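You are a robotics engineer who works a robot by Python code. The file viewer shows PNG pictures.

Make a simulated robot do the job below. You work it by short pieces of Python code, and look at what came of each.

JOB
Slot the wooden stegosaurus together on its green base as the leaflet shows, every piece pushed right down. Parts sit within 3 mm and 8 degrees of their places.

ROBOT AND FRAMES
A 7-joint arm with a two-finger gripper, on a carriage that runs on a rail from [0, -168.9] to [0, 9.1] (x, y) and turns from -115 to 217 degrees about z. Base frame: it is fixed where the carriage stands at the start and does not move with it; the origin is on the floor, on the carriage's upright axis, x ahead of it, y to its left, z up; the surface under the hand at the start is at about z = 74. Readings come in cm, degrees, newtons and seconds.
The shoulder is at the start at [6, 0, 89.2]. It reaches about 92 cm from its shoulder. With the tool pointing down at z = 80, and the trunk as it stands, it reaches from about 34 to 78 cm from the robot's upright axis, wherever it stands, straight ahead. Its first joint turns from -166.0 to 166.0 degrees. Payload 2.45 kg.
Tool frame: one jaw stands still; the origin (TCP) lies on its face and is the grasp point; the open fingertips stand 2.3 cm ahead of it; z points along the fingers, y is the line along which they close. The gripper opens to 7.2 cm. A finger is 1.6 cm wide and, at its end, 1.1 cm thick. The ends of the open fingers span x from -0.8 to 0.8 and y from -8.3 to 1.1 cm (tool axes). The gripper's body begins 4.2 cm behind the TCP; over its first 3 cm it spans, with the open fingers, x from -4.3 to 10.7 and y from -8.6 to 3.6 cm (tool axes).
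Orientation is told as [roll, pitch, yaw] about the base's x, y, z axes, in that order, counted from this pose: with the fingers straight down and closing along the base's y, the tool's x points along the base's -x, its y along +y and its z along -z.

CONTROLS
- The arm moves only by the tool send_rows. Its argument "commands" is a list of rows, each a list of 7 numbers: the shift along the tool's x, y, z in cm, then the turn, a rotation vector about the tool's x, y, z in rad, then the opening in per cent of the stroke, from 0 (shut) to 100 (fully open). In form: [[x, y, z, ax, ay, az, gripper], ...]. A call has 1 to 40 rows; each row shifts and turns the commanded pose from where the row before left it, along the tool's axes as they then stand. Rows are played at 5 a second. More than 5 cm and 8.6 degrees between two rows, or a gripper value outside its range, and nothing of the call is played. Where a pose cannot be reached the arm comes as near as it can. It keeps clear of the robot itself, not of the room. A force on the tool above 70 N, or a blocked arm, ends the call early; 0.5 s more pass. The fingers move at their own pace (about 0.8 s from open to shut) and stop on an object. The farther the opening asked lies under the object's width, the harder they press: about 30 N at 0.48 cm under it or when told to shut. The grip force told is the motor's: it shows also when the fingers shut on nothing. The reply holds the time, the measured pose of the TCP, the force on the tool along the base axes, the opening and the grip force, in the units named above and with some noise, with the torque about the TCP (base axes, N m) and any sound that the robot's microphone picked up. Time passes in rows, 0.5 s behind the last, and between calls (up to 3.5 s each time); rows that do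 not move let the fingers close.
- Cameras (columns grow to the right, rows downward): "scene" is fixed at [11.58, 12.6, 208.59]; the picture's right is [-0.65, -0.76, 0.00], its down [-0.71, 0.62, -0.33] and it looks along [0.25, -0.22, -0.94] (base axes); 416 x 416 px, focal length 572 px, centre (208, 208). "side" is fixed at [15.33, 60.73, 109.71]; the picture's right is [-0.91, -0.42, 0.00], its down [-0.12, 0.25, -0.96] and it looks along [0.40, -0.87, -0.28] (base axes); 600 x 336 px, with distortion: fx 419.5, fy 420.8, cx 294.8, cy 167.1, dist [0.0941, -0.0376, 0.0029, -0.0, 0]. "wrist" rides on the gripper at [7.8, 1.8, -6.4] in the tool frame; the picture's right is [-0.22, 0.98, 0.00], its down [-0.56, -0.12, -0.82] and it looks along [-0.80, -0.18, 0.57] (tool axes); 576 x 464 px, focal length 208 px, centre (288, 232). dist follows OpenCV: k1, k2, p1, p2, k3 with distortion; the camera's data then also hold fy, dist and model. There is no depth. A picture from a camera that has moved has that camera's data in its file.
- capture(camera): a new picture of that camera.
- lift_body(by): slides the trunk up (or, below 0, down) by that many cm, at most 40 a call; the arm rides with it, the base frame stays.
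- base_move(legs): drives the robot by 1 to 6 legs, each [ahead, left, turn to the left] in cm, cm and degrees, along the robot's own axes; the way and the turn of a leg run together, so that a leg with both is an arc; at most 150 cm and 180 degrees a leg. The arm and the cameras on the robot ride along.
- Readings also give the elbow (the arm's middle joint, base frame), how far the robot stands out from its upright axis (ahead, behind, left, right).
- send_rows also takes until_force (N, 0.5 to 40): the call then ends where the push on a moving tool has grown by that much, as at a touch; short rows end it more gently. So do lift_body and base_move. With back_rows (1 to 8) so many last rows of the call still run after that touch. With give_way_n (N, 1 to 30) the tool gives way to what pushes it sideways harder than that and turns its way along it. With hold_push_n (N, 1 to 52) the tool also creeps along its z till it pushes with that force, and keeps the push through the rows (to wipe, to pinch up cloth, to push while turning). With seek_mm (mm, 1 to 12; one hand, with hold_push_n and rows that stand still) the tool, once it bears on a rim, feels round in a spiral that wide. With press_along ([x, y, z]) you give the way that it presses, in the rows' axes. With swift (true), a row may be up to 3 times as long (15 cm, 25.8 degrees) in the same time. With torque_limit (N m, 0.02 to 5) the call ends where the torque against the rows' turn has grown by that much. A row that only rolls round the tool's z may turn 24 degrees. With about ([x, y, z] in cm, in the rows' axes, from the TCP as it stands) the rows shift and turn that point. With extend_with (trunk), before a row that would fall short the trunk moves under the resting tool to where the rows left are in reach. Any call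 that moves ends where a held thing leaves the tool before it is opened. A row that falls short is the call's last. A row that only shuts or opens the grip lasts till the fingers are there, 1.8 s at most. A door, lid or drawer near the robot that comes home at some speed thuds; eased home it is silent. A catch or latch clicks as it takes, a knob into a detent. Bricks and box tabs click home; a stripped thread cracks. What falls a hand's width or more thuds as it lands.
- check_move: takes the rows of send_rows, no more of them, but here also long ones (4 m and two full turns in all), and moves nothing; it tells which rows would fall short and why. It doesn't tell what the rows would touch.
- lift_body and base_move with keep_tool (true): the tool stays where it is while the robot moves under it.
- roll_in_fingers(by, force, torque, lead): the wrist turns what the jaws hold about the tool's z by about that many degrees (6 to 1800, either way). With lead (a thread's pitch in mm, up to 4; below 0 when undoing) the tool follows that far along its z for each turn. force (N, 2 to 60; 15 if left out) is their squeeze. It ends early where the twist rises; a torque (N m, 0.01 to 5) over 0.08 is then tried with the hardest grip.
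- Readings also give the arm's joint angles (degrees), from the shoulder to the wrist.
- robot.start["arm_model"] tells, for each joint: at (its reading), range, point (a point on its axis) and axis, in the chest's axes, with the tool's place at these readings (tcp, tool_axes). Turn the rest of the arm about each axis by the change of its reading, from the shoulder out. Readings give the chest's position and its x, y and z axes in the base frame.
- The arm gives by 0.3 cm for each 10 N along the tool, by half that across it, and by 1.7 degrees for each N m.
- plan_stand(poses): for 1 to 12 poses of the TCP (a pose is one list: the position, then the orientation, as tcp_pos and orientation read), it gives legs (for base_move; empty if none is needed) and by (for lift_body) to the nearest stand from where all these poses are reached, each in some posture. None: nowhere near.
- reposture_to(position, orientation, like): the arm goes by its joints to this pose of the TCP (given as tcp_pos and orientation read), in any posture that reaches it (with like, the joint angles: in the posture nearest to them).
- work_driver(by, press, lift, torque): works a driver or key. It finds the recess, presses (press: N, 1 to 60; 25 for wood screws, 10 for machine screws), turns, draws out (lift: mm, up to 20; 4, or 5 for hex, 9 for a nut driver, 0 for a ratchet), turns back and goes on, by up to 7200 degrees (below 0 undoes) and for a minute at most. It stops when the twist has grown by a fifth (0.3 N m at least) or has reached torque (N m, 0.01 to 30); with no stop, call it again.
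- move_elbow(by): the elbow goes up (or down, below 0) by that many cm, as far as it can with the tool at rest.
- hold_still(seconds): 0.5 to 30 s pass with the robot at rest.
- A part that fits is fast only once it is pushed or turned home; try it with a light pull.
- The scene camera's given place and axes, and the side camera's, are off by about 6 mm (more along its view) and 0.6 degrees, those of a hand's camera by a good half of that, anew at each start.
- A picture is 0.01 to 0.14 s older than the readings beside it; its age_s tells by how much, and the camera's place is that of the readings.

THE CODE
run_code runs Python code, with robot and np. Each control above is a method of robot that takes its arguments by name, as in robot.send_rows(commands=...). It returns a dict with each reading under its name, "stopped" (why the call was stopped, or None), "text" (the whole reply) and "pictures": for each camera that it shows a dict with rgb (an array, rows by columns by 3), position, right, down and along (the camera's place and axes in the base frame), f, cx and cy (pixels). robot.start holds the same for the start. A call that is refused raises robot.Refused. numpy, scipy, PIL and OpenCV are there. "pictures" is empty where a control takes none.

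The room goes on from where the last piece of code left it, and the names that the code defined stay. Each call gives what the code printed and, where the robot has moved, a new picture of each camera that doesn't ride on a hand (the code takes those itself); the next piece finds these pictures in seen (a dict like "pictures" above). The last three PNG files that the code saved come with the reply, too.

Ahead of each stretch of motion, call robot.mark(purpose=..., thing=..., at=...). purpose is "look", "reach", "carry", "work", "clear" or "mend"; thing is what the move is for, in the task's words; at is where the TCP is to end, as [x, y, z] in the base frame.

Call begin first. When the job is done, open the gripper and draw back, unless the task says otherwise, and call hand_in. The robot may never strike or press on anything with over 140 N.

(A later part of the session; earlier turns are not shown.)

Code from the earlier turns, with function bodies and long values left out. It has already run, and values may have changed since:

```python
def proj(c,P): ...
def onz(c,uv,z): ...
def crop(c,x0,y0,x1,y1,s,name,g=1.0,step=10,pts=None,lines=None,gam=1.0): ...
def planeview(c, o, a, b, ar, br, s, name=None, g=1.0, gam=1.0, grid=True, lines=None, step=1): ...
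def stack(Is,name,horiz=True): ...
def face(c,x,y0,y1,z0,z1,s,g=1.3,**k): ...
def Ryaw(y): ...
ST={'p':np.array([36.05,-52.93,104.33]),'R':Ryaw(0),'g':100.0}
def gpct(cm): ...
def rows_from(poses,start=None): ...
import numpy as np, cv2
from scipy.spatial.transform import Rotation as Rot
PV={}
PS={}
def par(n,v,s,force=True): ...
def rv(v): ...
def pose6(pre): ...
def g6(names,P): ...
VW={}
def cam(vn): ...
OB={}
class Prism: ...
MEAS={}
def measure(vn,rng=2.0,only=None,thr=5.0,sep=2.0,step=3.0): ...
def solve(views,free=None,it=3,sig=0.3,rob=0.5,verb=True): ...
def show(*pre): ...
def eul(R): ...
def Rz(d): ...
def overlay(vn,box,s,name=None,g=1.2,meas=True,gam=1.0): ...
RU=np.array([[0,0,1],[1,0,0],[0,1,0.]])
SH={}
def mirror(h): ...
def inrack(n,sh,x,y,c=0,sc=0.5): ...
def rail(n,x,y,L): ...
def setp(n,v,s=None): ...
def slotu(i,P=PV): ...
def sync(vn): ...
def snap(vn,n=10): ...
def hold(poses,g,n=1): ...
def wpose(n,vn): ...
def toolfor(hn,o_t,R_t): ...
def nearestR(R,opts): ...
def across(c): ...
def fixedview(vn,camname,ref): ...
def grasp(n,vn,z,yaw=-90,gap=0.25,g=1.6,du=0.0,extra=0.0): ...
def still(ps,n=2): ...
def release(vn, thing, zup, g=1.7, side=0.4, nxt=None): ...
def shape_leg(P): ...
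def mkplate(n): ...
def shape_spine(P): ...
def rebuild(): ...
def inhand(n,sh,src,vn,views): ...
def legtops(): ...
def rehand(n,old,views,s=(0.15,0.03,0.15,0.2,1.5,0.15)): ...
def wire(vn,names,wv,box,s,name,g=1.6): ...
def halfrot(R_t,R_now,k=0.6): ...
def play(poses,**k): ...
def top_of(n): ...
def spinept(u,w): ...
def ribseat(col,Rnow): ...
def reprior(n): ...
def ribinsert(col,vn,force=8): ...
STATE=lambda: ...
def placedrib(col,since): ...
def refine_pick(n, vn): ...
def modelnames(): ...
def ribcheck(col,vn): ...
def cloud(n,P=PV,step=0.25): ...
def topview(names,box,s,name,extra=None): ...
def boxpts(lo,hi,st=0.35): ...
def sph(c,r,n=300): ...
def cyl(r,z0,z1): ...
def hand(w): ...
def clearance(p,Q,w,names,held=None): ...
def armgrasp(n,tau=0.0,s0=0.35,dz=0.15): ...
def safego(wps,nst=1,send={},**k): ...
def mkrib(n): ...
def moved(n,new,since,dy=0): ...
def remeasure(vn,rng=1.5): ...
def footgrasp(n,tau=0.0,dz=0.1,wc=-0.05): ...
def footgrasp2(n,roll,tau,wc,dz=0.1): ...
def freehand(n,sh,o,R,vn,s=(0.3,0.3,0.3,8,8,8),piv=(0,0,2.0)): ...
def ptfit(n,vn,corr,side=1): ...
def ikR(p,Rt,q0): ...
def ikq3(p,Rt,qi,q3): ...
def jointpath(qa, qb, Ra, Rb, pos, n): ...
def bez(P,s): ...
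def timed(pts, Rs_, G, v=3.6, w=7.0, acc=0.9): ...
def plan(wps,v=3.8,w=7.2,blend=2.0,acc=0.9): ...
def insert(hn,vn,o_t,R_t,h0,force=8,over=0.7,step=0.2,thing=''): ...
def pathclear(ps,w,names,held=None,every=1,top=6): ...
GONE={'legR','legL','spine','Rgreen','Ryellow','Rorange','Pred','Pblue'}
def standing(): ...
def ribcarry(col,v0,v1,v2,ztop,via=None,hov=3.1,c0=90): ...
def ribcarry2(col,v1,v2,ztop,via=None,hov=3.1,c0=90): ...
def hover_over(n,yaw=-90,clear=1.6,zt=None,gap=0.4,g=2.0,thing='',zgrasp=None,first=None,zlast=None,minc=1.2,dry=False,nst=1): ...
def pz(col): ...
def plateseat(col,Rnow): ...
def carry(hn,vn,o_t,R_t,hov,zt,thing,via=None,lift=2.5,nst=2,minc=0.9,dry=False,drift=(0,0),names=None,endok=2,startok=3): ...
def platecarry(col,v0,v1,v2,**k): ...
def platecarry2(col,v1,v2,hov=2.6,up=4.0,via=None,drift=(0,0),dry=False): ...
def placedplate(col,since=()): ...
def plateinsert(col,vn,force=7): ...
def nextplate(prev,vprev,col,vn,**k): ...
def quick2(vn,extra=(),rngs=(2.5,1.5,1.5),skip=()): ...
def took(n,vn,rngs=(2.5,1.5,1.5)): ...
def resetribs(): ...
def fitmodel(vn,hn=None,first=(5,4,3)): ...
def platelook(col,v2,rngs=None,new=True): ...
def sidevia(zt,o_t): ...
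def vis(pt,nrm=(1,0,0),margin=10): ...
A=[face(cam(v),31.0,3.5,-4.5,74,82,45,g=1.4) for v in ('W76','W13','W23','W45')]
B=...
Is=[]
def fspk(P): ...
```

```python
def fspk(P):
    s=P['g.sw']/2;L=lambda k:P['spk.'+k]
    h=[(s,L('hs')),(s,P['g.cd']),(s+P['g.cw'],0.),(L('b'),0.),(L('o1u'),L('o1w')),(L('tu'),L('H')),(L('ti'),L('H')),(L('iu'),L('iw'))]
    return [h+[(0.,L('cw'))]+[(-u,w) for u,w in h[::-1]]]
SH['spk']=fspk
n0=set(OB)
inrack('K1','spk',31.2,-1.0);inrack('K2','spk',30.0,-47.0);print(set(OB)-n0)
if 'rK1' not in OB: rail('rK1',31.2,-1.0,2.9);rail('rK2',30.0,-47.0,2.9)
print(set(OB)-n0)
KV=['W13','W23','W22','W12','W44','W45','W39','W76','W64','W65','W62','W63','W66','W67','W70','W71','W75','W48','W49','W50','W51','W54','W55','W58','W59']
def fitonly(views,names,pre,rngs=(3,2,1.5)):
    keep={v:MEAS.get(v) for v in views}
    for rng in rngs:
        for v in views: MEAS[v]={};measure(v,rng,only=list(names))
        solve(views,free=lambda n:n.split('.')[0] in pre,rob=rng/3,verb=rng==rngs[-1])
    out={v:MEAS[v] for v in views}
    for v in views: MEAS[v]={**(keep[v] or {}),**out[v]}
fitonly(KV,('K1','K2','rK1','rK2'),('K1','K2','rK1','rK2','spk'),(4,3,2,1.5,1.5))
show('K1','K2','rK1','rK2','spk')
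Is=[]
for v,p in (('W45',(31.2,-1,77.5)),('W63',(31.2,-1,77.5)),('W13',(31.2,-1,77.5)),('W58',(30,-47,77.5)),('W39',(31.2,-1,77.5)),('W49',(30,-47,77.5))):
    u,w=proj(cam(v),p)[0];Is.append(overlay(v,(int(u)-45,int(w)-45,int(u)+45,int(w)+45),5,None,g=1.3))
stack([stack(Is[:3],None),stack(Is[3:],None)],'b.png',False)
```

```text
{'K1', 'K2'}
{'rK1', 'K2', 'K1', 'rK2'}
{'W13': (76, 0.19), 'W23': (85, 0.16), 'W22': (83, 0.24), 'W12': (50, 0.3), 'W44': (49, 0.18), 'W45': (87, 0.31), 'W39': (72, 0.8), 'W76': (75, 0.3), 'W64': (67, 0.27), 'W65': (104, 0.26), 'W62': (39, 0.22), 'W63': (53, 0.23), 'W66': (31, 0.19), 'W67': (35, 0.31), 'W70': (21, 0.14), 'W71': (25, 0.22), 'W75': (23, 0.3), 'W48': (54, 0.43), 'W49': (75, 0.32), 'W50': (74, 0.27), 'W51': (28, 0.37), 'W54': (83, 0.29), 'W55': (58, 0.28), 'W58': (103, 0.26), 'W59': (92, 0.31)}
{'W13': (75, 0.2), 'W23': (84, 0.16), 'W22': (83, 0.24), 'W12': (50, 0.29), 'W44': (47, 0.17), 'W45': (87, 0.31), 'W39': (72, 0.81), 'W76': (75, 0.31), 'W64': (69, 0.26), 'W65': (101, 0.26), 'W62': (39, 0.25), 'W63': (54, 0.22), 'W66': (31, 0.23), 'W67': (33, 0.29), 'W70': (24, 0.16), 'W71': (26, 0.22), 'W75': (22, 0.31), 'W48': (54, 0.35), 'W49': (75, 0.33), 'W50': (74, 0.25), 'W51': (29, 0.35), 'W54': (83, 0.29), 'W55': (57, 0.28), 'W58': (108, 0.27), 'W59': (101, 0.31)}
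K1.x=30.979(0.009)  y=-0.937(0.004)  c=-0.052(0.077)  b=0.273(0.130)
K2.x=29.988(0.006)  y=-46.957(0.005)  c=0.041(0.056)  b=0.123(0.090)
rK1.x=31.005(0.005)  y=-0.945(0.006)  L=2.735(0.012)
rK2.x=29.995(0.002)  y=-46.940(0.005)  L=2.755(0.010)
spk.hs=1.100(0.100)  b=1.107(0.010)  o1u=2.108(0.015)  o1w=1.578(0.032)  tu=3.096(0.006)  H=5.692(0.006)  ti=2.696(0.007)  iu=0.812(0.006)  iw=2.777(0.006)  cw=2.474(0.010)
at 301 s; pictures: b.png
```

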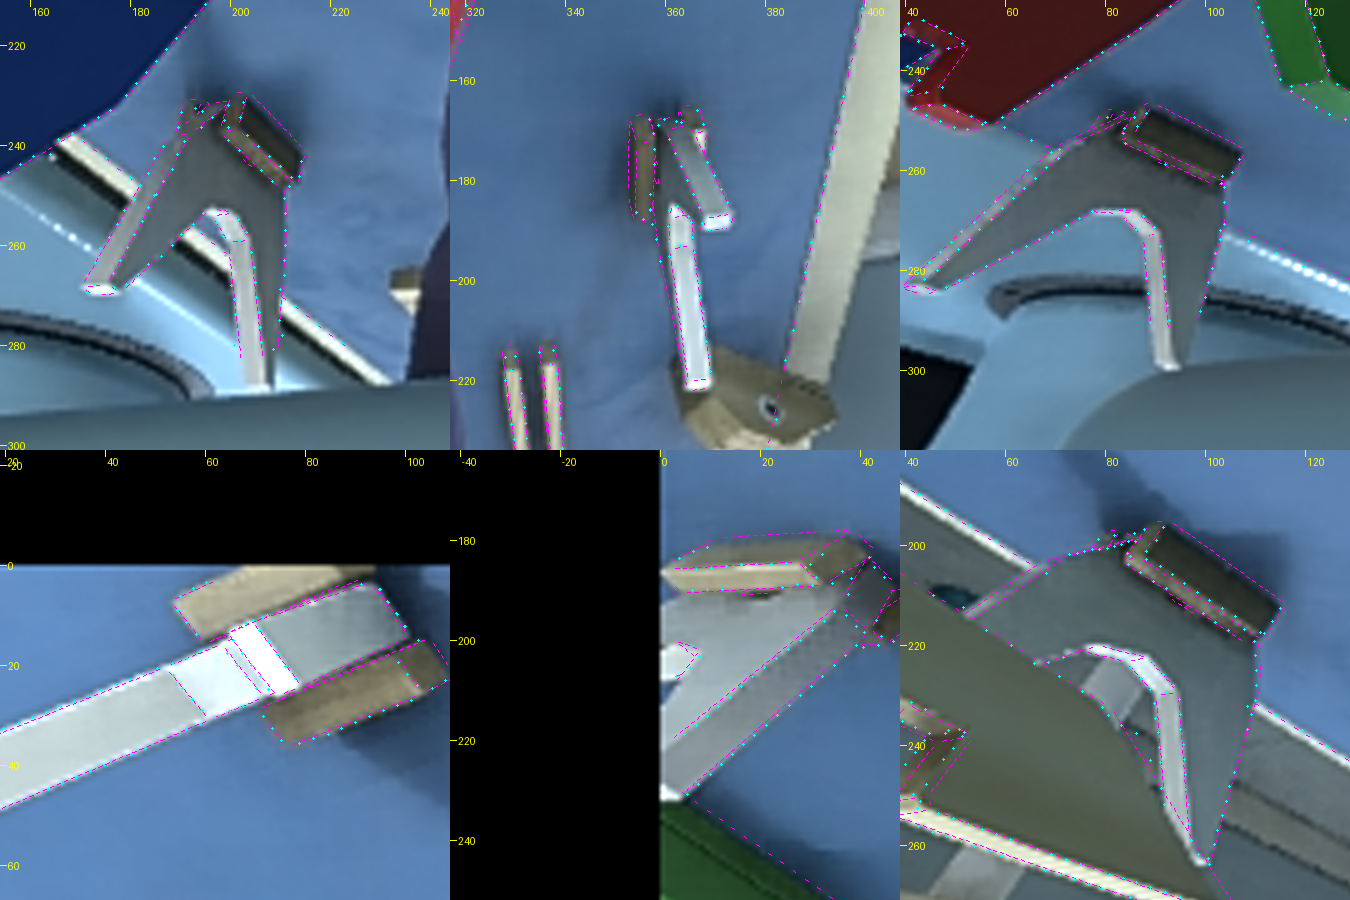

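```python
KDU=1.55;KW=1.9
def hover_at(p,Q,zt,zlast,g,thing,at,first=None,minc=1.2,dry=False,nst=1,bl=4):
    p=np.array(p,float);p0=ST['p'].copy();d=(p-p0)*[1,1,0];d/=np.linalg.norm(d)
    wp=[(np.array([*(p0+d*0.6)[:2],zt]),None,None,max(1.0,zt-p0[2]-0.3))]+(first or [])+[(np.array([p[0],p[1],zlast]),Q,gpct(g),bl),(p,Q,None)]
    ps=still(plan(wp),nst);c=robot.check_move(commands=rows_from(ps))['text']
    if c!='every row is in reach': print('CHECK',c);return None
    out=pathclear(ps,g,modelnames()+standing())
    bad=[o_ for o_ in out if o_[1][0]<minc and o_[1][1]>1]
    if bad: print('TOO CLOSE',bad);return None
    if dry: return ps
    robot.mark(purpose='reach',thing=thing,at=list(map(float,at)))
    return play(ps)
def spikehover(n,yaw,zt,zlast,**k):
    o,R,L,t=OB[n].fn(PV);Q=Ryaw(yaw);c=o-Q[:,0]*KDU
    p=c+Q[:,1]*(t/2+0.4);p[2]=top_of(n)+2.3+1.4
    return hover_at(p,Q,zt,zlast,2.0,'tail spike',[*(c+Q[:,1]*t/2)[:2],o[2]+KW+2.3],**k)
o,R=wpose('hPpurple','W87');top=o[2]+PV['sPpurple.H']
r=release('W87','purple plate',top+2.3+1.8,g=1.3,side=0.35)
placedplate('purple')
r=spikehover('K1',90,98.8,97.5,bl=8,minc=1.5)
if r:
    snap('W88'); refine_pick('K1','W88')
    overlay('W88',(0,0,576,464),1.8,'a.png',g=1.3)
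```

```text
pose W87 [ 37.726 -32.425  90.707] [-0.277  0.046 89.78 ]
t 302.3 tcp [37.49, -32.32, 93.86] [-0.3, 0.1, 90.0] F [-0.3, 0.3, -0.3] M [0.02, -0.01, -0.01] w 1.28 0.0 q [9.0, 2.4, -9.6, 127.0, -15.2, 58.8, -124.3] stop None
    ["joints allow a turn about the tool's z of: [290.0, -40.0]"]
   cmd [ 37.376 -32.424  93.807] rows 5 chest [0.01, -22.03, 89.09]
   chain [ 37.378 -32.322  93.791] [-0.116 -0.317 89.599] err [0.112 0.002 0.069]
closest 19 [(('fix', 'K1'), (1.5, 18)), (('mov', 'K1'), (1.75, 18)), (('fix', 'mPblue'), (1.92, 1)), (('fix', 'mPpurple'), (2.13, 1)), (('mov', 'mPblue'), (2.22, 1)), (('mov', 'mPpurple'), (2.4, 1))]
t 306.4 tcp [30.44, 0.78, 84.19] [0.1, -0.2, 90.2] F [-0.7, 0.1, -0.3] M [0.0, 0.02, -0.02] w 1.99 0.1 q [-21.7, 14.2, 24.0, 135.2, -19.9, 37.3, -45.9] stop None
    ["joints allow a turn about the tool's z of: [360.0, -170.0]"]
   cmd [30.293  0.613 84.033] rows 19 chest [0.01, -22.03, 89.09]
   chain [30.372  0.799 84.247] [ 0.159 -0.364 89.819] err [ 0.068 -0.019 -0.057]
read W88 [30.39   0.66  84.168] [ 0.087 -0.245 90.137] err vs cmd [0.097 0.047 0.135] [0.244 0.087 0.137]
{'W88': (471, 0.24)}
K1.x=31.006(0.015)  y=-0.941(0.013)  c=0.022(0.094)  b=0.027(0.117)
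spk.hs=1.100(0.100)  b=1.103(0.037)  o1u=2.160(0.018)  o1w=1.780(0.056)  tu=3.085(0.008)  H=5.687(0.012)  ti=2.688(0.009)  iu=0.808(0.008)  iw=2.789(0.012)  cw=2.501(0.017)
W88.x=-0.001(0.016)  y=0.008(0.018)  z=-0.052(0.018)  a=0.049(0.046)  b=-0.016(0.033)  c=0.011(0.028)
at 306 s; pictures: scene, side, a.png
```

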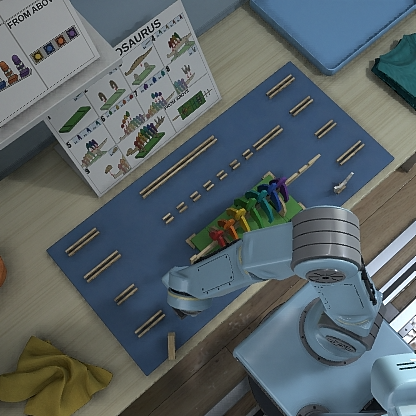

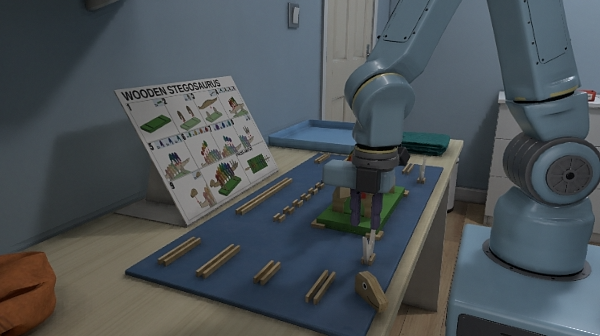

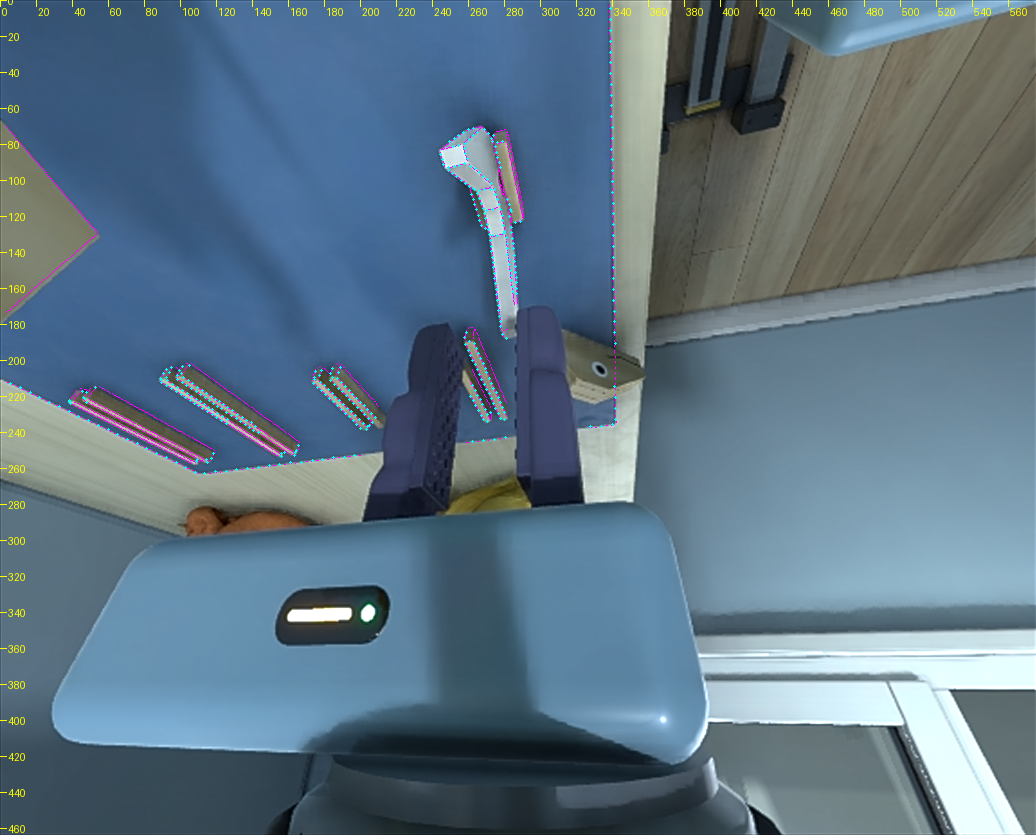

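```python
setp('spk.hs',1.17,0.05)
print(slotu(7,PV),slotu(8,PV),PV['sp.f7'],PV['sp.f8'])
def spikeseat(i,Rnow):
    p,R=spinept(slotu(i,PV),PV['sp.f%d'%i]);c=np.degrees(np.arctan2(-R[0,0],R[1,0]))
    return p-[0,0,PV['spk.hs']],nearestR(Rnow,across(c))
def spikelook(n,i,vn,new=True):
    hn='h'+n
    if new: snap(vn);OB[hn].views.add(vn);reprior('mspine')
    fitmodel(vn,hn)
    show(hn,'mspine',vn);o,R=wpose(hn,vn);o_t,R_t=spikeseat(i,R);hs=PV['spk.hs'];d=o+R[:,1]*hs-o_t-[0,0,hs];print('spike',o,'seat',o_t,'diff',d,np.degrees(Rot.from_matrix(R@R_t.T).as_rotvec()))
    overlay(vn,(100,0,500,280),3.5,'a.png',g=1.2);return d
def spikecarry(n,i,v0,v1,v2,yaw,zt,**k):
    hn='h'+n;du=-KDU*np.sign(Ryaw(yaw)[:,0]@OB[n].fn(PV)[1][:,0])
    r=grasp(n,v0,OB[n].fn(PV)[0][2]+KW+2.3,yaw=yaw,du=du)
    took(n,v1);GONE.add(n)
    return spikecarry2(n,i,v1,v2,yaw,zt,**k)
def spikecarry2(n,i,v1,v2,yaw,zt,hov=2.9,**k):
    hn='h'+n;o,R=wpose(hn,v1);o_t,R_t=spikeseat(i,Rz(-yaw)@R)
    r=carry(hn,v1,o_t,R_t,hov,zt,'tail spike to its slot in the tail',**k)
    if r is None: return
    spikelook(n,i,v2)
print(clearance(np.array([30.7,0.61,78.81]),Ryaw(90),2.0,modelnames()))
spikecarry('K1',7,'W88','W89','W90',90,100.6,minc=1.5)
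```

```text
-15.497897584655913 -18.702922982972048 1.9141010891092154 1.7421949660172715
{'fix': ('mspine', 8.54, 76.51), 'mov': ('mspine', 6.01, 76.51), 'body': ('mspine', 2.74, 83.01), 'cam': ('mRred', 6.08, 83.24), 'wrist': ('mspine', 4.13, 87.11)}
pose W88 [30.389  0.669 84.116] [ 0.07  -0.294 90.148]
t 308.5 tcp [30.62, 0.51, 78.81] [-0.3, 0.1, 89.8] F [0.1, -0.2, 0.5] M [0.03, -0.01, 0.05] w 0.6 29.5 q [-27.0, 21.7, 18.4, 137.9, -25.0, 25.8, -35.0] stop None
    ["joints allow a turn about the tool's z of: [360.0, -170.0]"]
   cmd [30.708  0.609 78.839] rows 6 chest [0.01, -22.03, 89.09]
   chain [30.683  0.744 78.969] [ 0.089 -0.07  89.672] err [-0.063 -0.234 -0.159]
read W89 [30.627  0.523 78.81 ] [-0.273  0.037 89.795] err vs cmd [-0.081 -0.086 -0.029] [-0.037 -0.273 -0.205]
{'W89': (259, 0.3)}
{'W89': (259, 0.29)}
in hand [ 1.458 -0.278  4.131] moved [-0.059  0.042  0.008] [ 0.233 -0.084  0.025]
hK1.x=0.011(0.017)  y=0.005(0.010)  z=-0.048(0.029)  a=-0.201(0.140)  b=-0.235(0.101)  c=-0.283(0.123)
pose W89 [30.656  0.562 78.776] [-0.257  0.039 89.764]
closest 29 [(('held', 'mspine'), (0.79, 29)), (('fix', 'mspine'), (2.57, 27)), (('body', 'mspine'), (2.63, 2)), (('mov', 'mspine'), (2.66, 27)), (('fix', 'mPpurple'), (2.98, 29)), (('held', 'mPgreen'), (3.61, 15))]
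t 314.4 tcp [39.57, -38.15, 89.42] [-0.3, 0.4, -0.3] F [-0.2, -0.8, 0.2] M [0.0, 0.02, 0.0] w 0.6 29.9 q [18.0, 11.7, -8.4, 124.2, -11.8, 51.8, -41.0] stop None
    ['mean force: [0.09, 0.05, -0.35]', "joints allow a turn about the tool's z of: [350.0, -140.0]"]
   cmd [ 39.419 -38.126  89.422] rows 29 chest [0.01, -22.03, 89.09]
   chain [ 39.447 -37.98   89.487] [-0.093  0.618 -0.395] err [ 0.123 -0.17  -0.067]
read W90 [ 39.545 -38.087  89.456] [-0.284  0.355 -0.27 ] err vs cmd [0.126 0.039 0.035] [-0.082  0.084  0.035]
{'W90': (1344, 0.3)}
{'W90': (1350, 0.19)}
hK1.x=0.003(0.020)  y=0.004(0.009)  z=-0.030(0.027)  a=-0.062(0.107)  b=-0.277(0.094)  c=-0.284(0.121)
mspine.x=-0.052(0.019)  y=0.062(0.013)  z=-0.051(0.019)  a=-0.057(0.076)  b=-0.503(0.129)  c=-0.134(0.053)
W90.x=-0.012(0.012)  y=-0.006(0.014)  z=-0.022(0.010)  a=0.006(0.026)  b=0.007(0.040)  c=-0.065(0.022)
spike [ 38.058 -38.391  85.295] seat [ 37.954 -38.374  82.388] diff [ 0.104 -0.013  2.906] [-0.215  0.05   0.085]
at 314 s; pictures: scene, side, a.png
```

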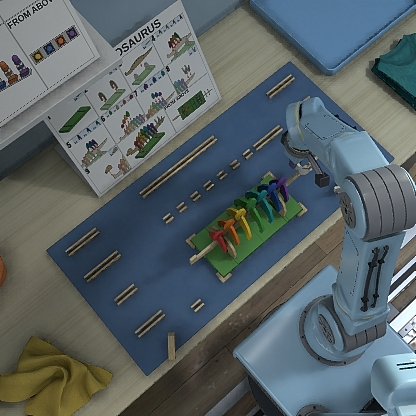

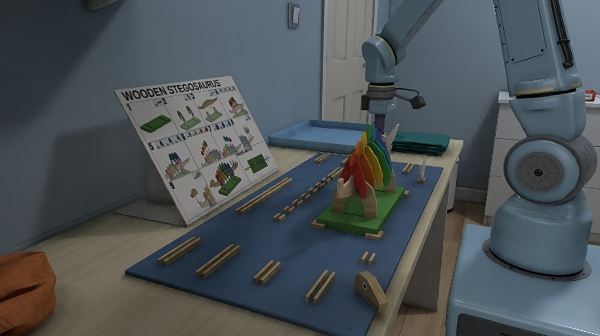

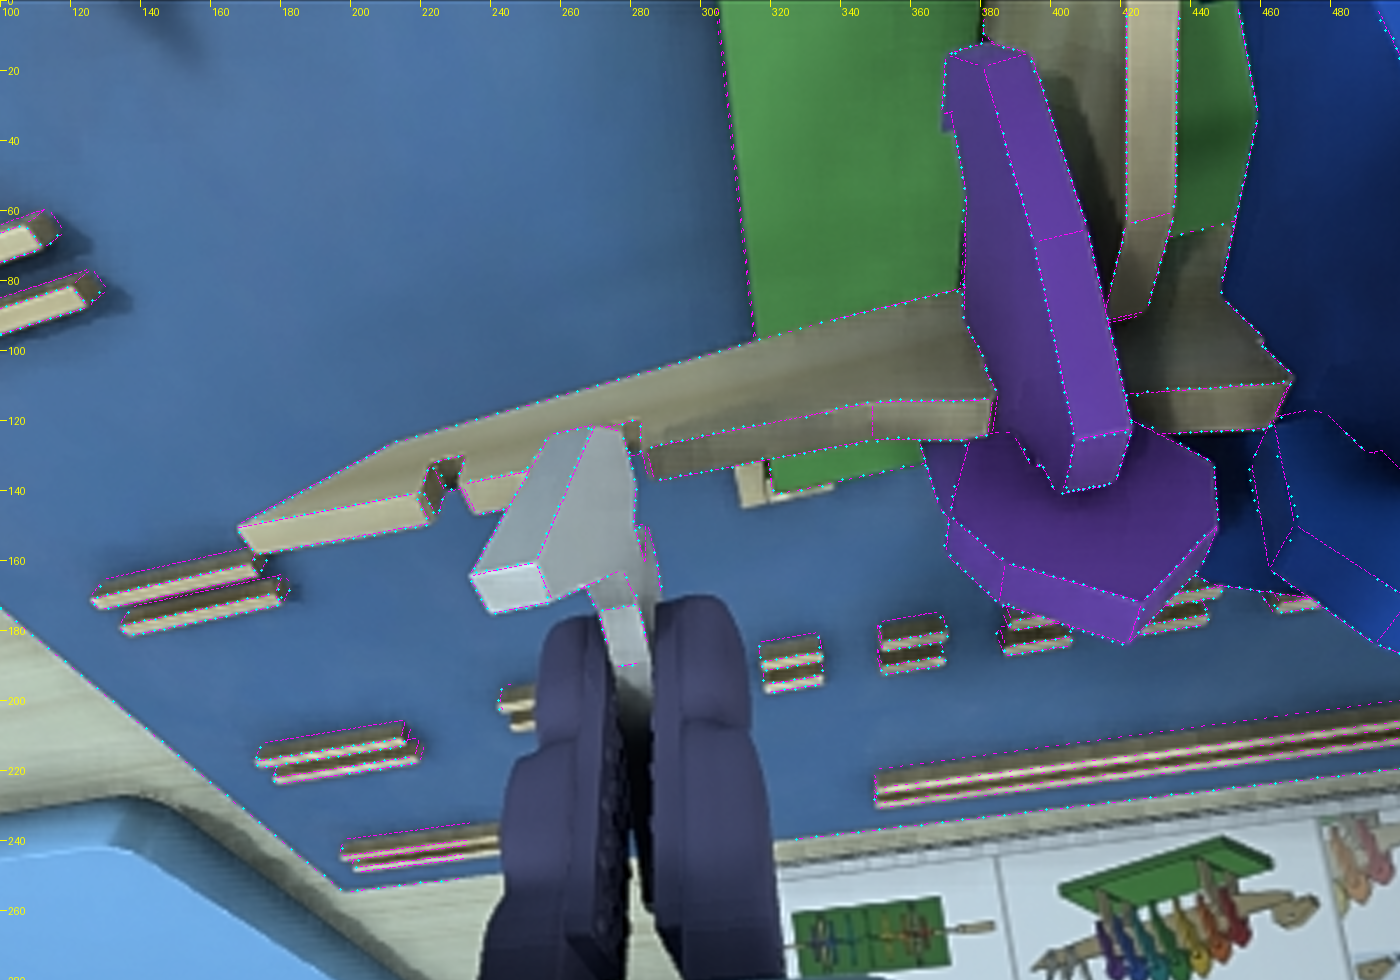

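```python
Is=[]
for v,n in (('W39','K1'),('W76','K1'),('W65','K1'),('W88','K1'),('W49','K2'),('W48','K2')):
    o=OB[n].fn(PV)[0];c=cam(v);x=o[0]+0.286*np.sign(c['position'][0]-o[0]);print(v,c['position'])
    Is.append(face(c,x,o[1]+1.5,o[1]-1.5,74.5,77,120,g=1.5,step=0.5))
stack([stack(Is[:3],None),stack(Is[3:],None)],'a.png',False)
o,R,L,t=OB['mspine'].fn(PV);c=cam('W90')
Is=[]
for v in ('W90','W59','W49'):
    c=cam(v);sg=np.sign(c['position'][0]-o[0]);nn=R[:,2]*np.sign(R[0,2])*sg
    Is.append(planeview(c,o+nn*t/2,R[:,0],R[:,1],(-21,-13),(0.5,4),130,None,g=1.3,step=0.5,lines=[list(L[0])]))
stack(Is,'b.png',False)
```

```text
W39 [22.609 23.692 90.323]
W76 [ 49.422 -17.366  90.059]
W65 [ 49.926 -21.824  85.881]
W88 [28.685 -7.287 90.549]
W49 [ 54.108 -34.976  90.147]
W48 [ 54.276 -35.09   93.528]
at 314 s; pictures: a.png, b.png
```

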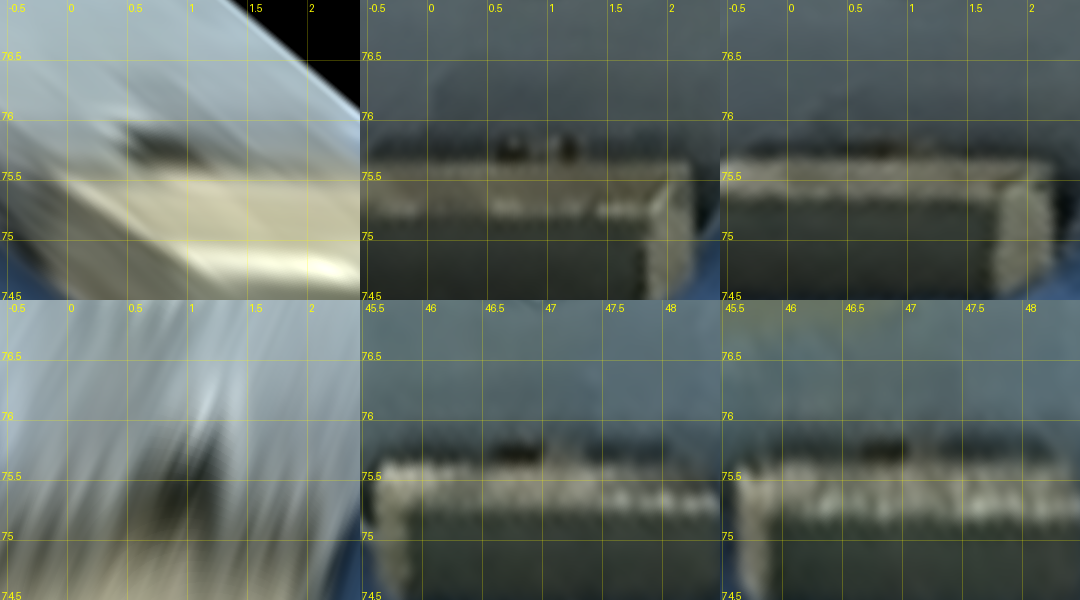

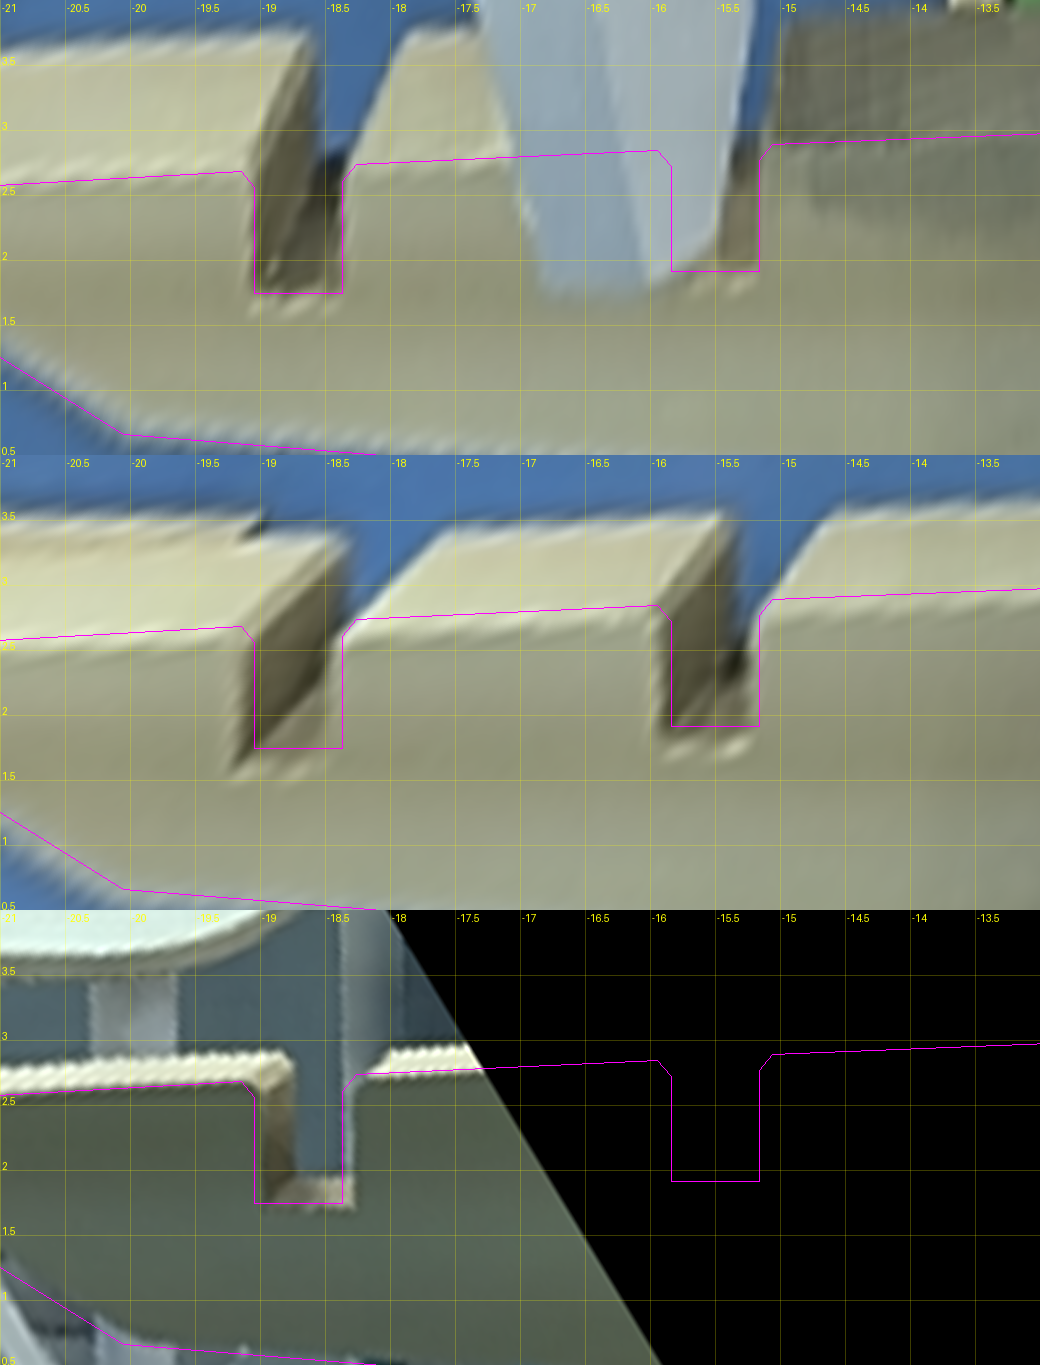

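```python
setp('spk.hs',1.2,0.02)
def spikeinsert(n,i,vn,force=4,over=0.25):
    hn='h'+n;o,R=wpose(hn,vn);o_t,R_t=spikeseat(i,R);hs=PV['spk.hs'];piv=o_t+[0,0,hs]
    R_h=halfrot(R_t,R);o_t=piv-R_h[:,1]*hs
    return insert(hn,vn,o_t,R_h,2.5,force=force,over=over,step=0.2,thing='press the tail spike down into the tail')
r=spikeinsert('K1',7,'W90');d=spikelook('K1',7,'W91')
```

```text
pose W90 [ 39.533 -38.093  89.435] [-0.278  0.362 -0.334]
to [ 39.428 -38.088  86.5  ] [-0.149  0.333 -0.385] shift [-0.106  0.005 -2.935] [ 0.129 -0.03  -0.051]
t 317.8 tcp [39.39, -38.14, 86.21] [-0.3, 0.5, -0.3] F [-0.6, -0.3, 2.5] M [0.01, 0.04, 0.01] w 0.6 29.4 q [18.4, 14.9, -8.2, 126.9, -9.1, 45.0, -39.8] stop None
    ["joints allow a turn about the tool's z of: [350.0, -180.0]"]
   cmd [ 39.428 -38.088  86.25 ] rows 15 chest [0.01, -22.03, 89.09]
   chain [ 39.327 -37.964  86.302] [ 0.036  0.59  -0.446] err [ 0.063 -0.176 -0.092]
height over seat -0.2897775573402015
read W91 [ 39.406 -38.095  86.239] [-0.278  0.444 -0.279] err vs cmd [-0.022 -0.007 -0.011] [-0.129  0.112  0.107]
{'W91': (1250, 0.29)}
{'W91': (1227, 0.21)}
hK1.x=-0.007(0.015)  y=0.000(0.009)  z=-0.011(0.024)  a=0.015(0.104)  b=-0.269(0.082)  c=-0.255(0.120)
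mspine.x=0.026(0.024)  y=0.136(0.015)  z=0.014(0.023)  a=0.885(0.079)  b=-0.475(0.124)  c=-0.510(0.069)
W91.x=0.033(0.013)  y=0.049(0.015)  z=-0.004(0.012)  a=-0.041(0.029)  b=-0.045(0.040)  c=-0.017(0.032)
spike [ 37.971 -38.356  82.077] seat [ 37.933 -38.329  82.168] diff [ 0.04  -0.02  -0.091] [-0.333  0.096  0.467]
at 318 s; pictures: scene, side, a.png
```

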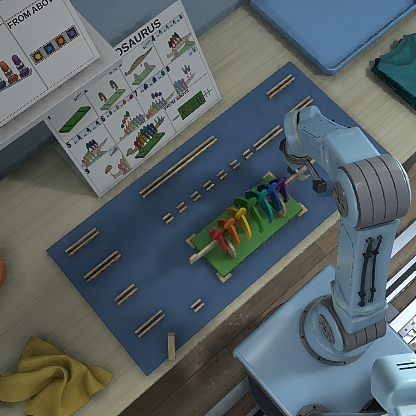

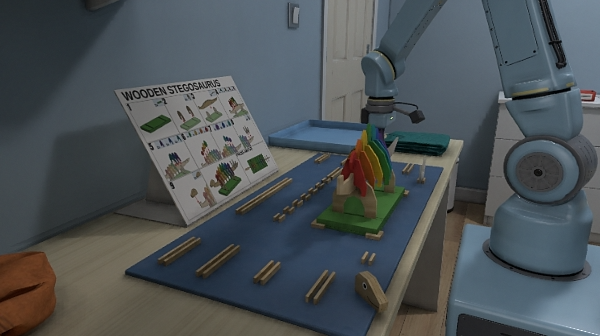

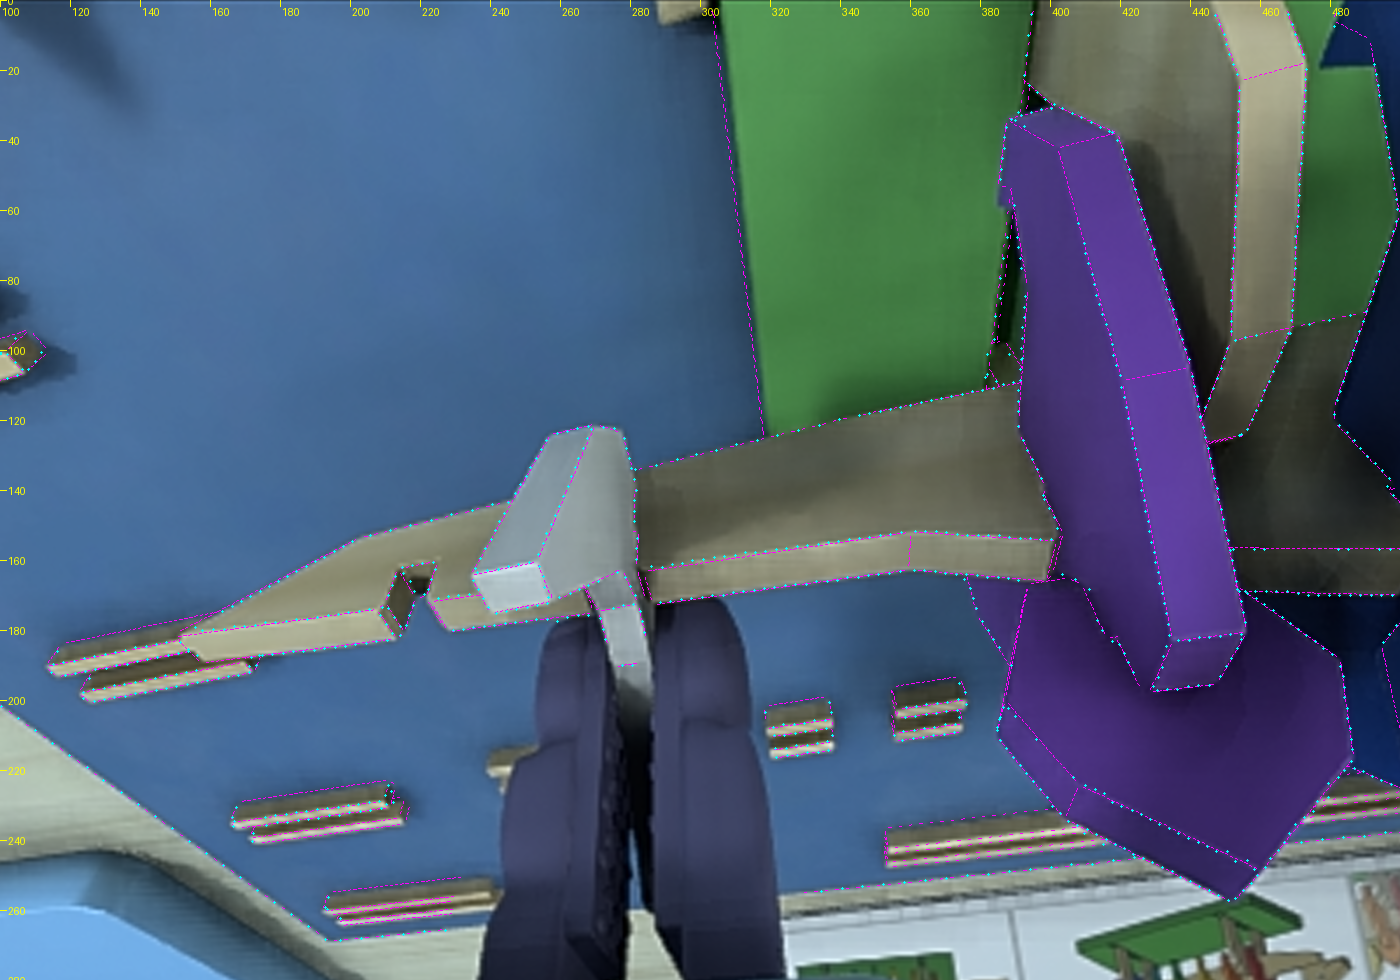

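```python
def placedspike(i,since=()):
    n='mK%d'%i
    for k,ss in zip('xyzabc',(0.04,0.04,0.06,1.5,1.5,2.0)): par(n+'.'+k,0,ss)
    names=pose6(n)
    def f(P):
        o,R,_,_=OB['mspine'].fn(P);piv=o+R[:,0]*slotu(i,P)+R[:,1]*P['sp.f%d'%i];t,A=g6(names,P)
        Q=A@R@RU.T@Rz(90)@RU;return piv+t-Q[:,1]*P['spk.hs'],Q,SH['spk'](P),P['g.t']
    ob=Prism(n,f);ob.sh='spk';ob.gone={v for v in VW if v not in since};return ob
r=release('W91','tail spike',91.9,g=1.4,side=0.35)
placedspike(7)
for k,v in zip('xyzabc',(-0.07,0.06,-0.04,0,-0.4,-0.15)): setp('mspine.'+k,v)
r=spikehover('K2',-90,92.8,90.5,minc=1.3)
if r:
    snap('W92'); refine_pick('K2','W92')
    overlay('W92',(0,0,576,464),1.8,'a.png',g=1.3)
```

```text
pose W91 [ 39.439 -38.047  86.235] [-0.32   0.398 -0.297]
t 319.6 tcp [39.44, -37.78, 91.98] [-0.3, 0.4, -0.2] F [-0.2, -0.4, 0.8] M [0.04, 0.0, 0.06] w 1.38 0.0 q [17.4, 9.1, -8.4, 122.2, -14.1, 57.2, -41.6] stop None
    ["joints allow a turn about the tool's z of: [350.0, -140.0]"]
   cmd [ 39.441 -37.697  91.9  ] rows 6 chest [0.01, -22.03, 89.09]
   chain [ 39.349 -37.649  91.97 ] [ 0.036  0.59  -0.446] err [ 0.091 -0.131  0.01 ]
closest 20 [(('cam', 'mK7'), (1.45, 20)), (('fix', 'K2'), (1.49, 19)), (('mov', 'K2'), (1.77, 19)), (('fix', 'mK7'), (1.93, 1)), (('mov', 'mK7'), (2.3, 1)), (('fix', 'mPpurple'), (3.28, 1))]
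t 323.8 tcp [30.58, -48.56, 84.09] [0.1, 0.3, -90.2] F [0.5, -0.2, -0.3] M [-0.01, -0.03, 0.0] w 1.94 0.0 q [26.2, 17.7, -24.8, 129.8, 2.9, 40.6, 18.7] stop None
    ["joints allow a turn about the tool's z of: [280.0, -250.0]"]
   cmd [ 30.661 -48.527  84.025] rows 20 chest [-0.0, -22.02, 89.09]
   chain [ 30.514 -48.407  84.057] [ -0.19    0.357 -90.153] err [ 0.066 -0.153  0.033]
read W92 [ 30.659 -48.612  84.137] [  0.077   0.328 -90.226] err vs cmd [-0.002 -0.084  0.111] [ 0.328 -0.077 -0.226]
{'W92': (530, 0.24)}
K2.x=29.995(0.016)  y=-46.953(0.016)  c=-0.058(0.117)  b=0.135(0.134)
spk.hs=1.199(0.020)  b=1.102(0.033)  o1u=2.163(0.017)  o1w=1.792(0.052)  tu=3.090(0.007)  H=5.697(0.010)  ti=2.694(0.006)  iu=0.808(0.007)  iw=2.787(0.011)  cw=2.504(0.016)
W92.x=0.033(0.015)  y=0.015(0.017)  z=-0.023(0.015)  a=0.041(0.047)  b=-0.012(0.036)  c=-0.024(0.037)
at 324 s; pictures: scene, side, a.png
```

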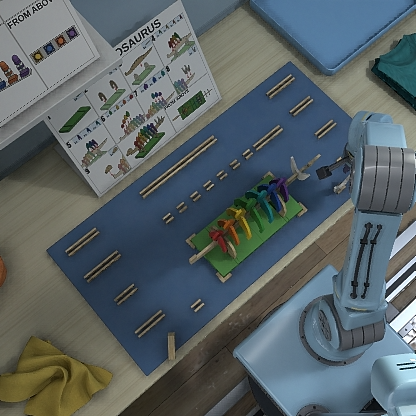

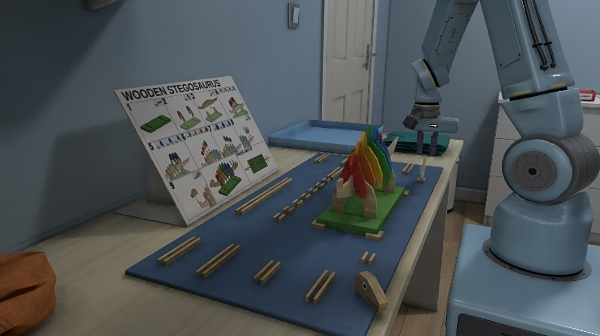

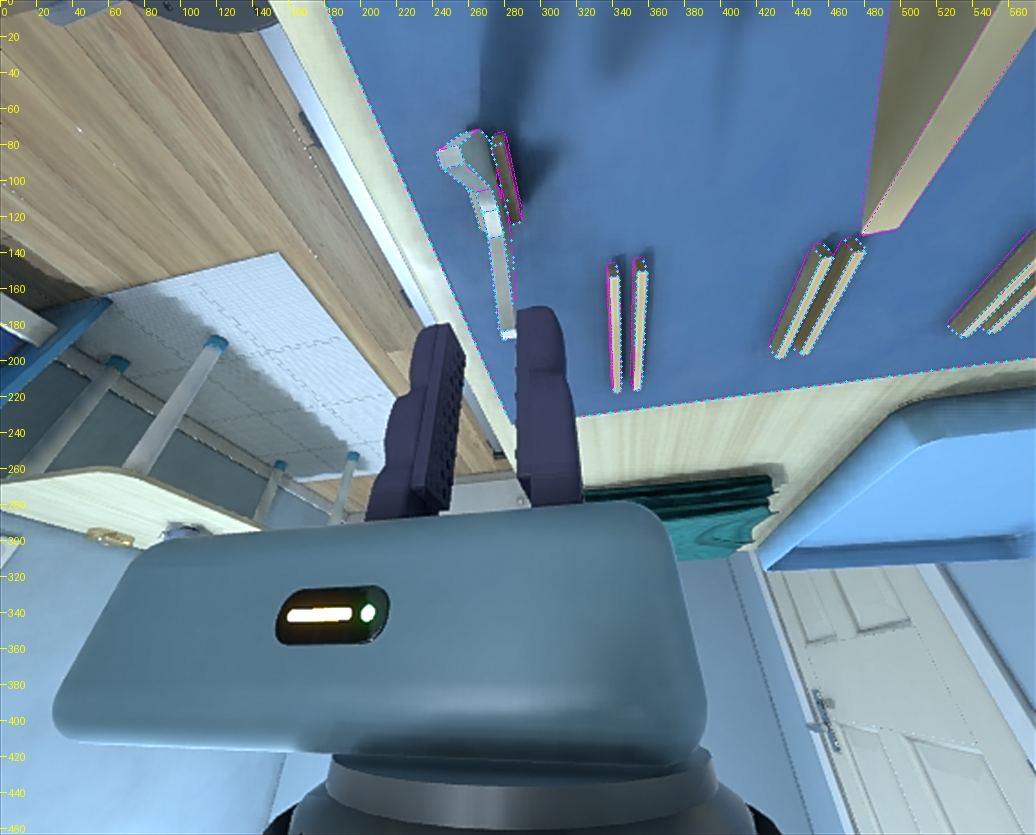

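```python
_hand0=hand
def hand(w):
    h=_hand0(w);h['cam']=np.r_[boxpts((5,-0.6,-7.2),(10.7,3.6,-4.2),.4),boxpts((5,-0.6,-10.2),(11.2,4.3,-7.2),.4)];return h
sync('W92');o,R,_,t=OB['K2'].fn(PV)
def tilted(a): return rv([np.radians(a),0,0])@Ryaw(-90)
Qk=tilted(15);tip=o+np.array([0,-KDU,1.95]);pk=tip-2.3*Qk[:,2]+Qk[:,1]*(t/2+0.012)
psK=hold(plan([(np.array([pk[0]+0.3,pk[1]-0.1,82.6]),tilted(13),gpct(1.8),1.5),(pk+[0.25,0,0.6],Qk,gpct(1.6),0.8),(pk,Qk,None)],v=2.2,w=5,acc=0.9),0)
print(pk,robot.check_move(commands=rows_from(psK))['text'])
_=pathclear(psK,1.8,modelnames()+('rK2',))
for p,Q,g in psK: print(p,eul(Q),round(g),clearance(p,Q,1.8,('mK7','mspine'))['cam'])
cS=fixedview('S92','scene','S1');crop(cam('S92'),280,130,370,220,10,'a.png',g=1.5)
```

```text
pose W92 [ 30.692 -48.597  84.114] [  0.088   0.37  -90.25 ]
[ 30.294 -49.098  78.804] every row is in reach
closest 8 [(('cam', 'mK7'), (0.64, 1)), (('fix', 'rK2'), (0.91, 8)), (('mov', 'rK2'), (1.13, 7)), (('cam', 'mspine'), (3.6, 6)), (('body', 'mspine'), (3.91, 6))]
[ 30.68  -48.671  83.928] [  0.075   1.919 -90.218] 27 ('mK7', 0.68, 88.29)
[ 30.652 -48.847  83.485] [  0.045   5.616 -90.144] 27 ('mK7', 0.87, 88.15)
[ 30.62  -49.042  82.992] [  0.018   9.722 -90.064] 26 ('mK7', 1.21, 87.98)
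[ 30.594 -49.148  82.293] [  0.004  12.459 -90.015] 25 ('mK7', 1.32, 87.47)
[ 30.564 -49.137  80.646] [  0.     14.223 -90.   ] 23 ('mK7', 1.39, 85.95)
[ 30.467 -49.102  79.347] [  0.     14.917 -90.   ] 22 ('mK7', 1.67, 84.69)
[ 30.294 -49.098  78.804] [  0.  15. -90.] 22 ('mK7', 1.63, 84.15)
[ 30.294 -49.098  78.804] [  0.  15. -90.] 0 ('mK7', 1.63, 84.15)
at 324 s; pictures: scene, side, a.png
```

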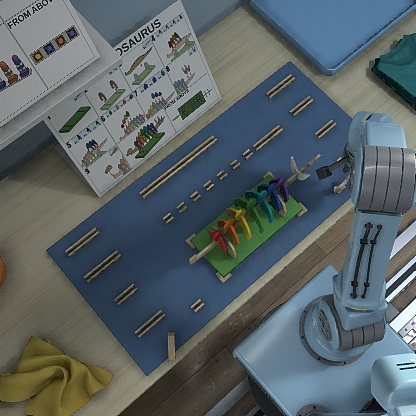

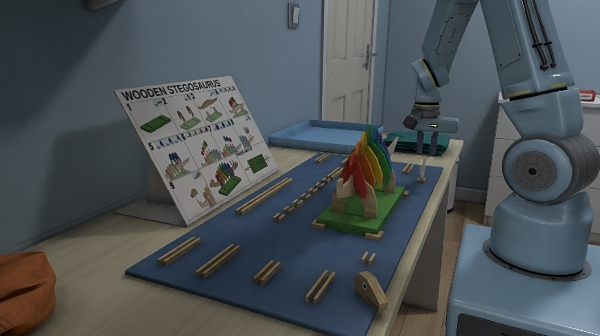

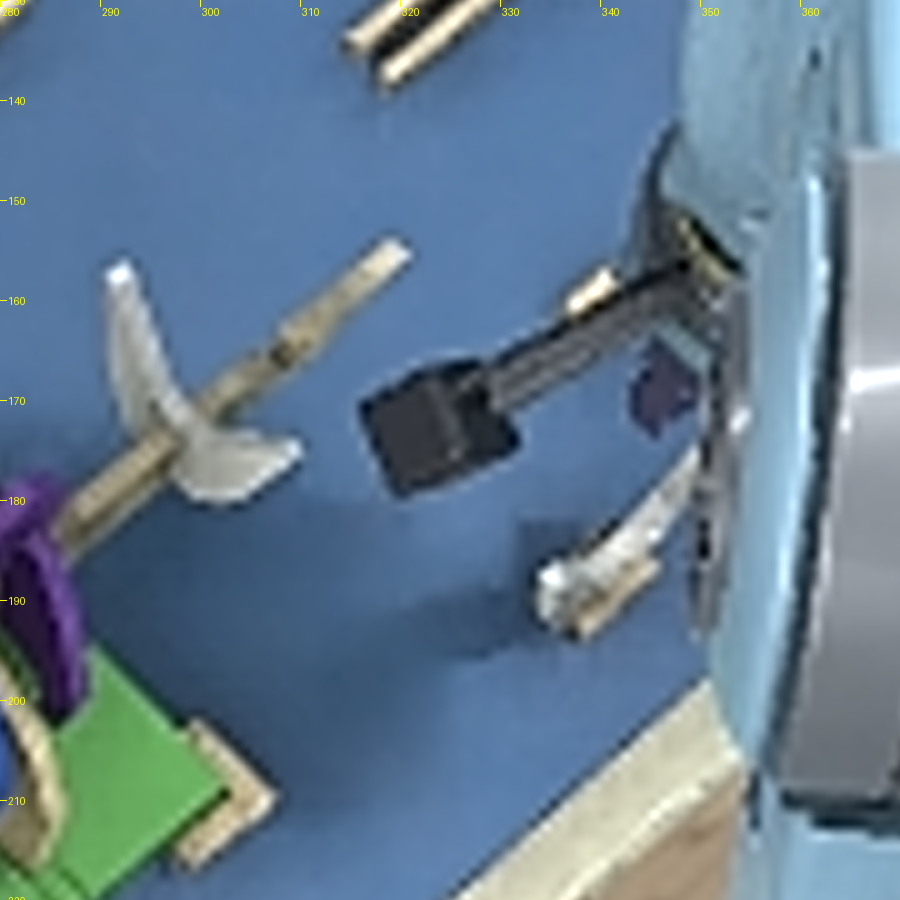

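```python
r=play(psK)
took('K2','W93');GONE.add('K2')
o,R=wpose('hK2','W93');o_t,R_t=spikeseat(8,Rz(90)@R);p,Q=toolfor('hK2',o_t+[0,0,2.9],R_t);print(p,eul(Q))
zt=p[2]+4.6;p0=ST['p'];via=[(np.array([p0[0]+0.3,p0[1]-0.3,zt]),Rz(15)@ST['R'],0,5)]
ps=carry('hK2','W93',o_t,R_t,2.9,zt,'x',via=via,dry=True)
overlay('W93',(0,0,576,300),2.4,'a.png',g=1.2)
```

```text
t 326.2 tcp [30.26, -48.96, 78.73] [0.1, 14.7, -89.8] F [0.3, 0.3, -0.3] M [0.02, 0.01, 0.0] w 0.58 30.0 q [38.4, 28.2, -17.6, 126.2, 12.5, 48.9, 0.9] stop None
    ["joints allow a turn about the tool's z of: [280.0, -250.0]"]
   cmd [ 30.294 -49.098  78.804] rows 8 chest [0.01, -22.03, 89.09]
   chain [ 30.091 -48.91   78.749] [ -0.288  14.988 -89.976] err [ 0.169 -0.05  -0.019]
read W93 [ 30.265 -49.01   78.731] [  0.044  14.72  -89.799] err vs cmd [-0.029  0.088 -0.073] [-0.28  -0.043  0.19 ]
{'W93': (413, 0.17)}
{'W93': (415, 0.18)}
in hand [ 1.03  -0.284  4.458] moved [0.044 0.035 0.048] [ 0.078 -0.182  0.487]
hK2.x=0.080(0.014)  y=0.008(0.009)  z=-0.029(0.024)  a=0.007(0.143)  b=0.012(0.126)  c=-0.281(0.101)
[ 40.059 -41.314  89.134] [-0.067 14.708 -0.44 ]
pose W93 [ 30.33  -49.05   78.727] [ -0.018  14.785 -89.849]
closest 23 [(('held', 'mspine'), (0.74, 21)), (('fix', 'mK7'), (1.29, 21)), (('cam', 'mK7'), (1.5, 2)), (('held', 'mK7'), (2.63, 20)), (('fix', 'mspine'), (2.73, 23)), (('mov', 'mspine'), (2.82, 21))]
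at 326 s; pictures: scene, side, a.png
```

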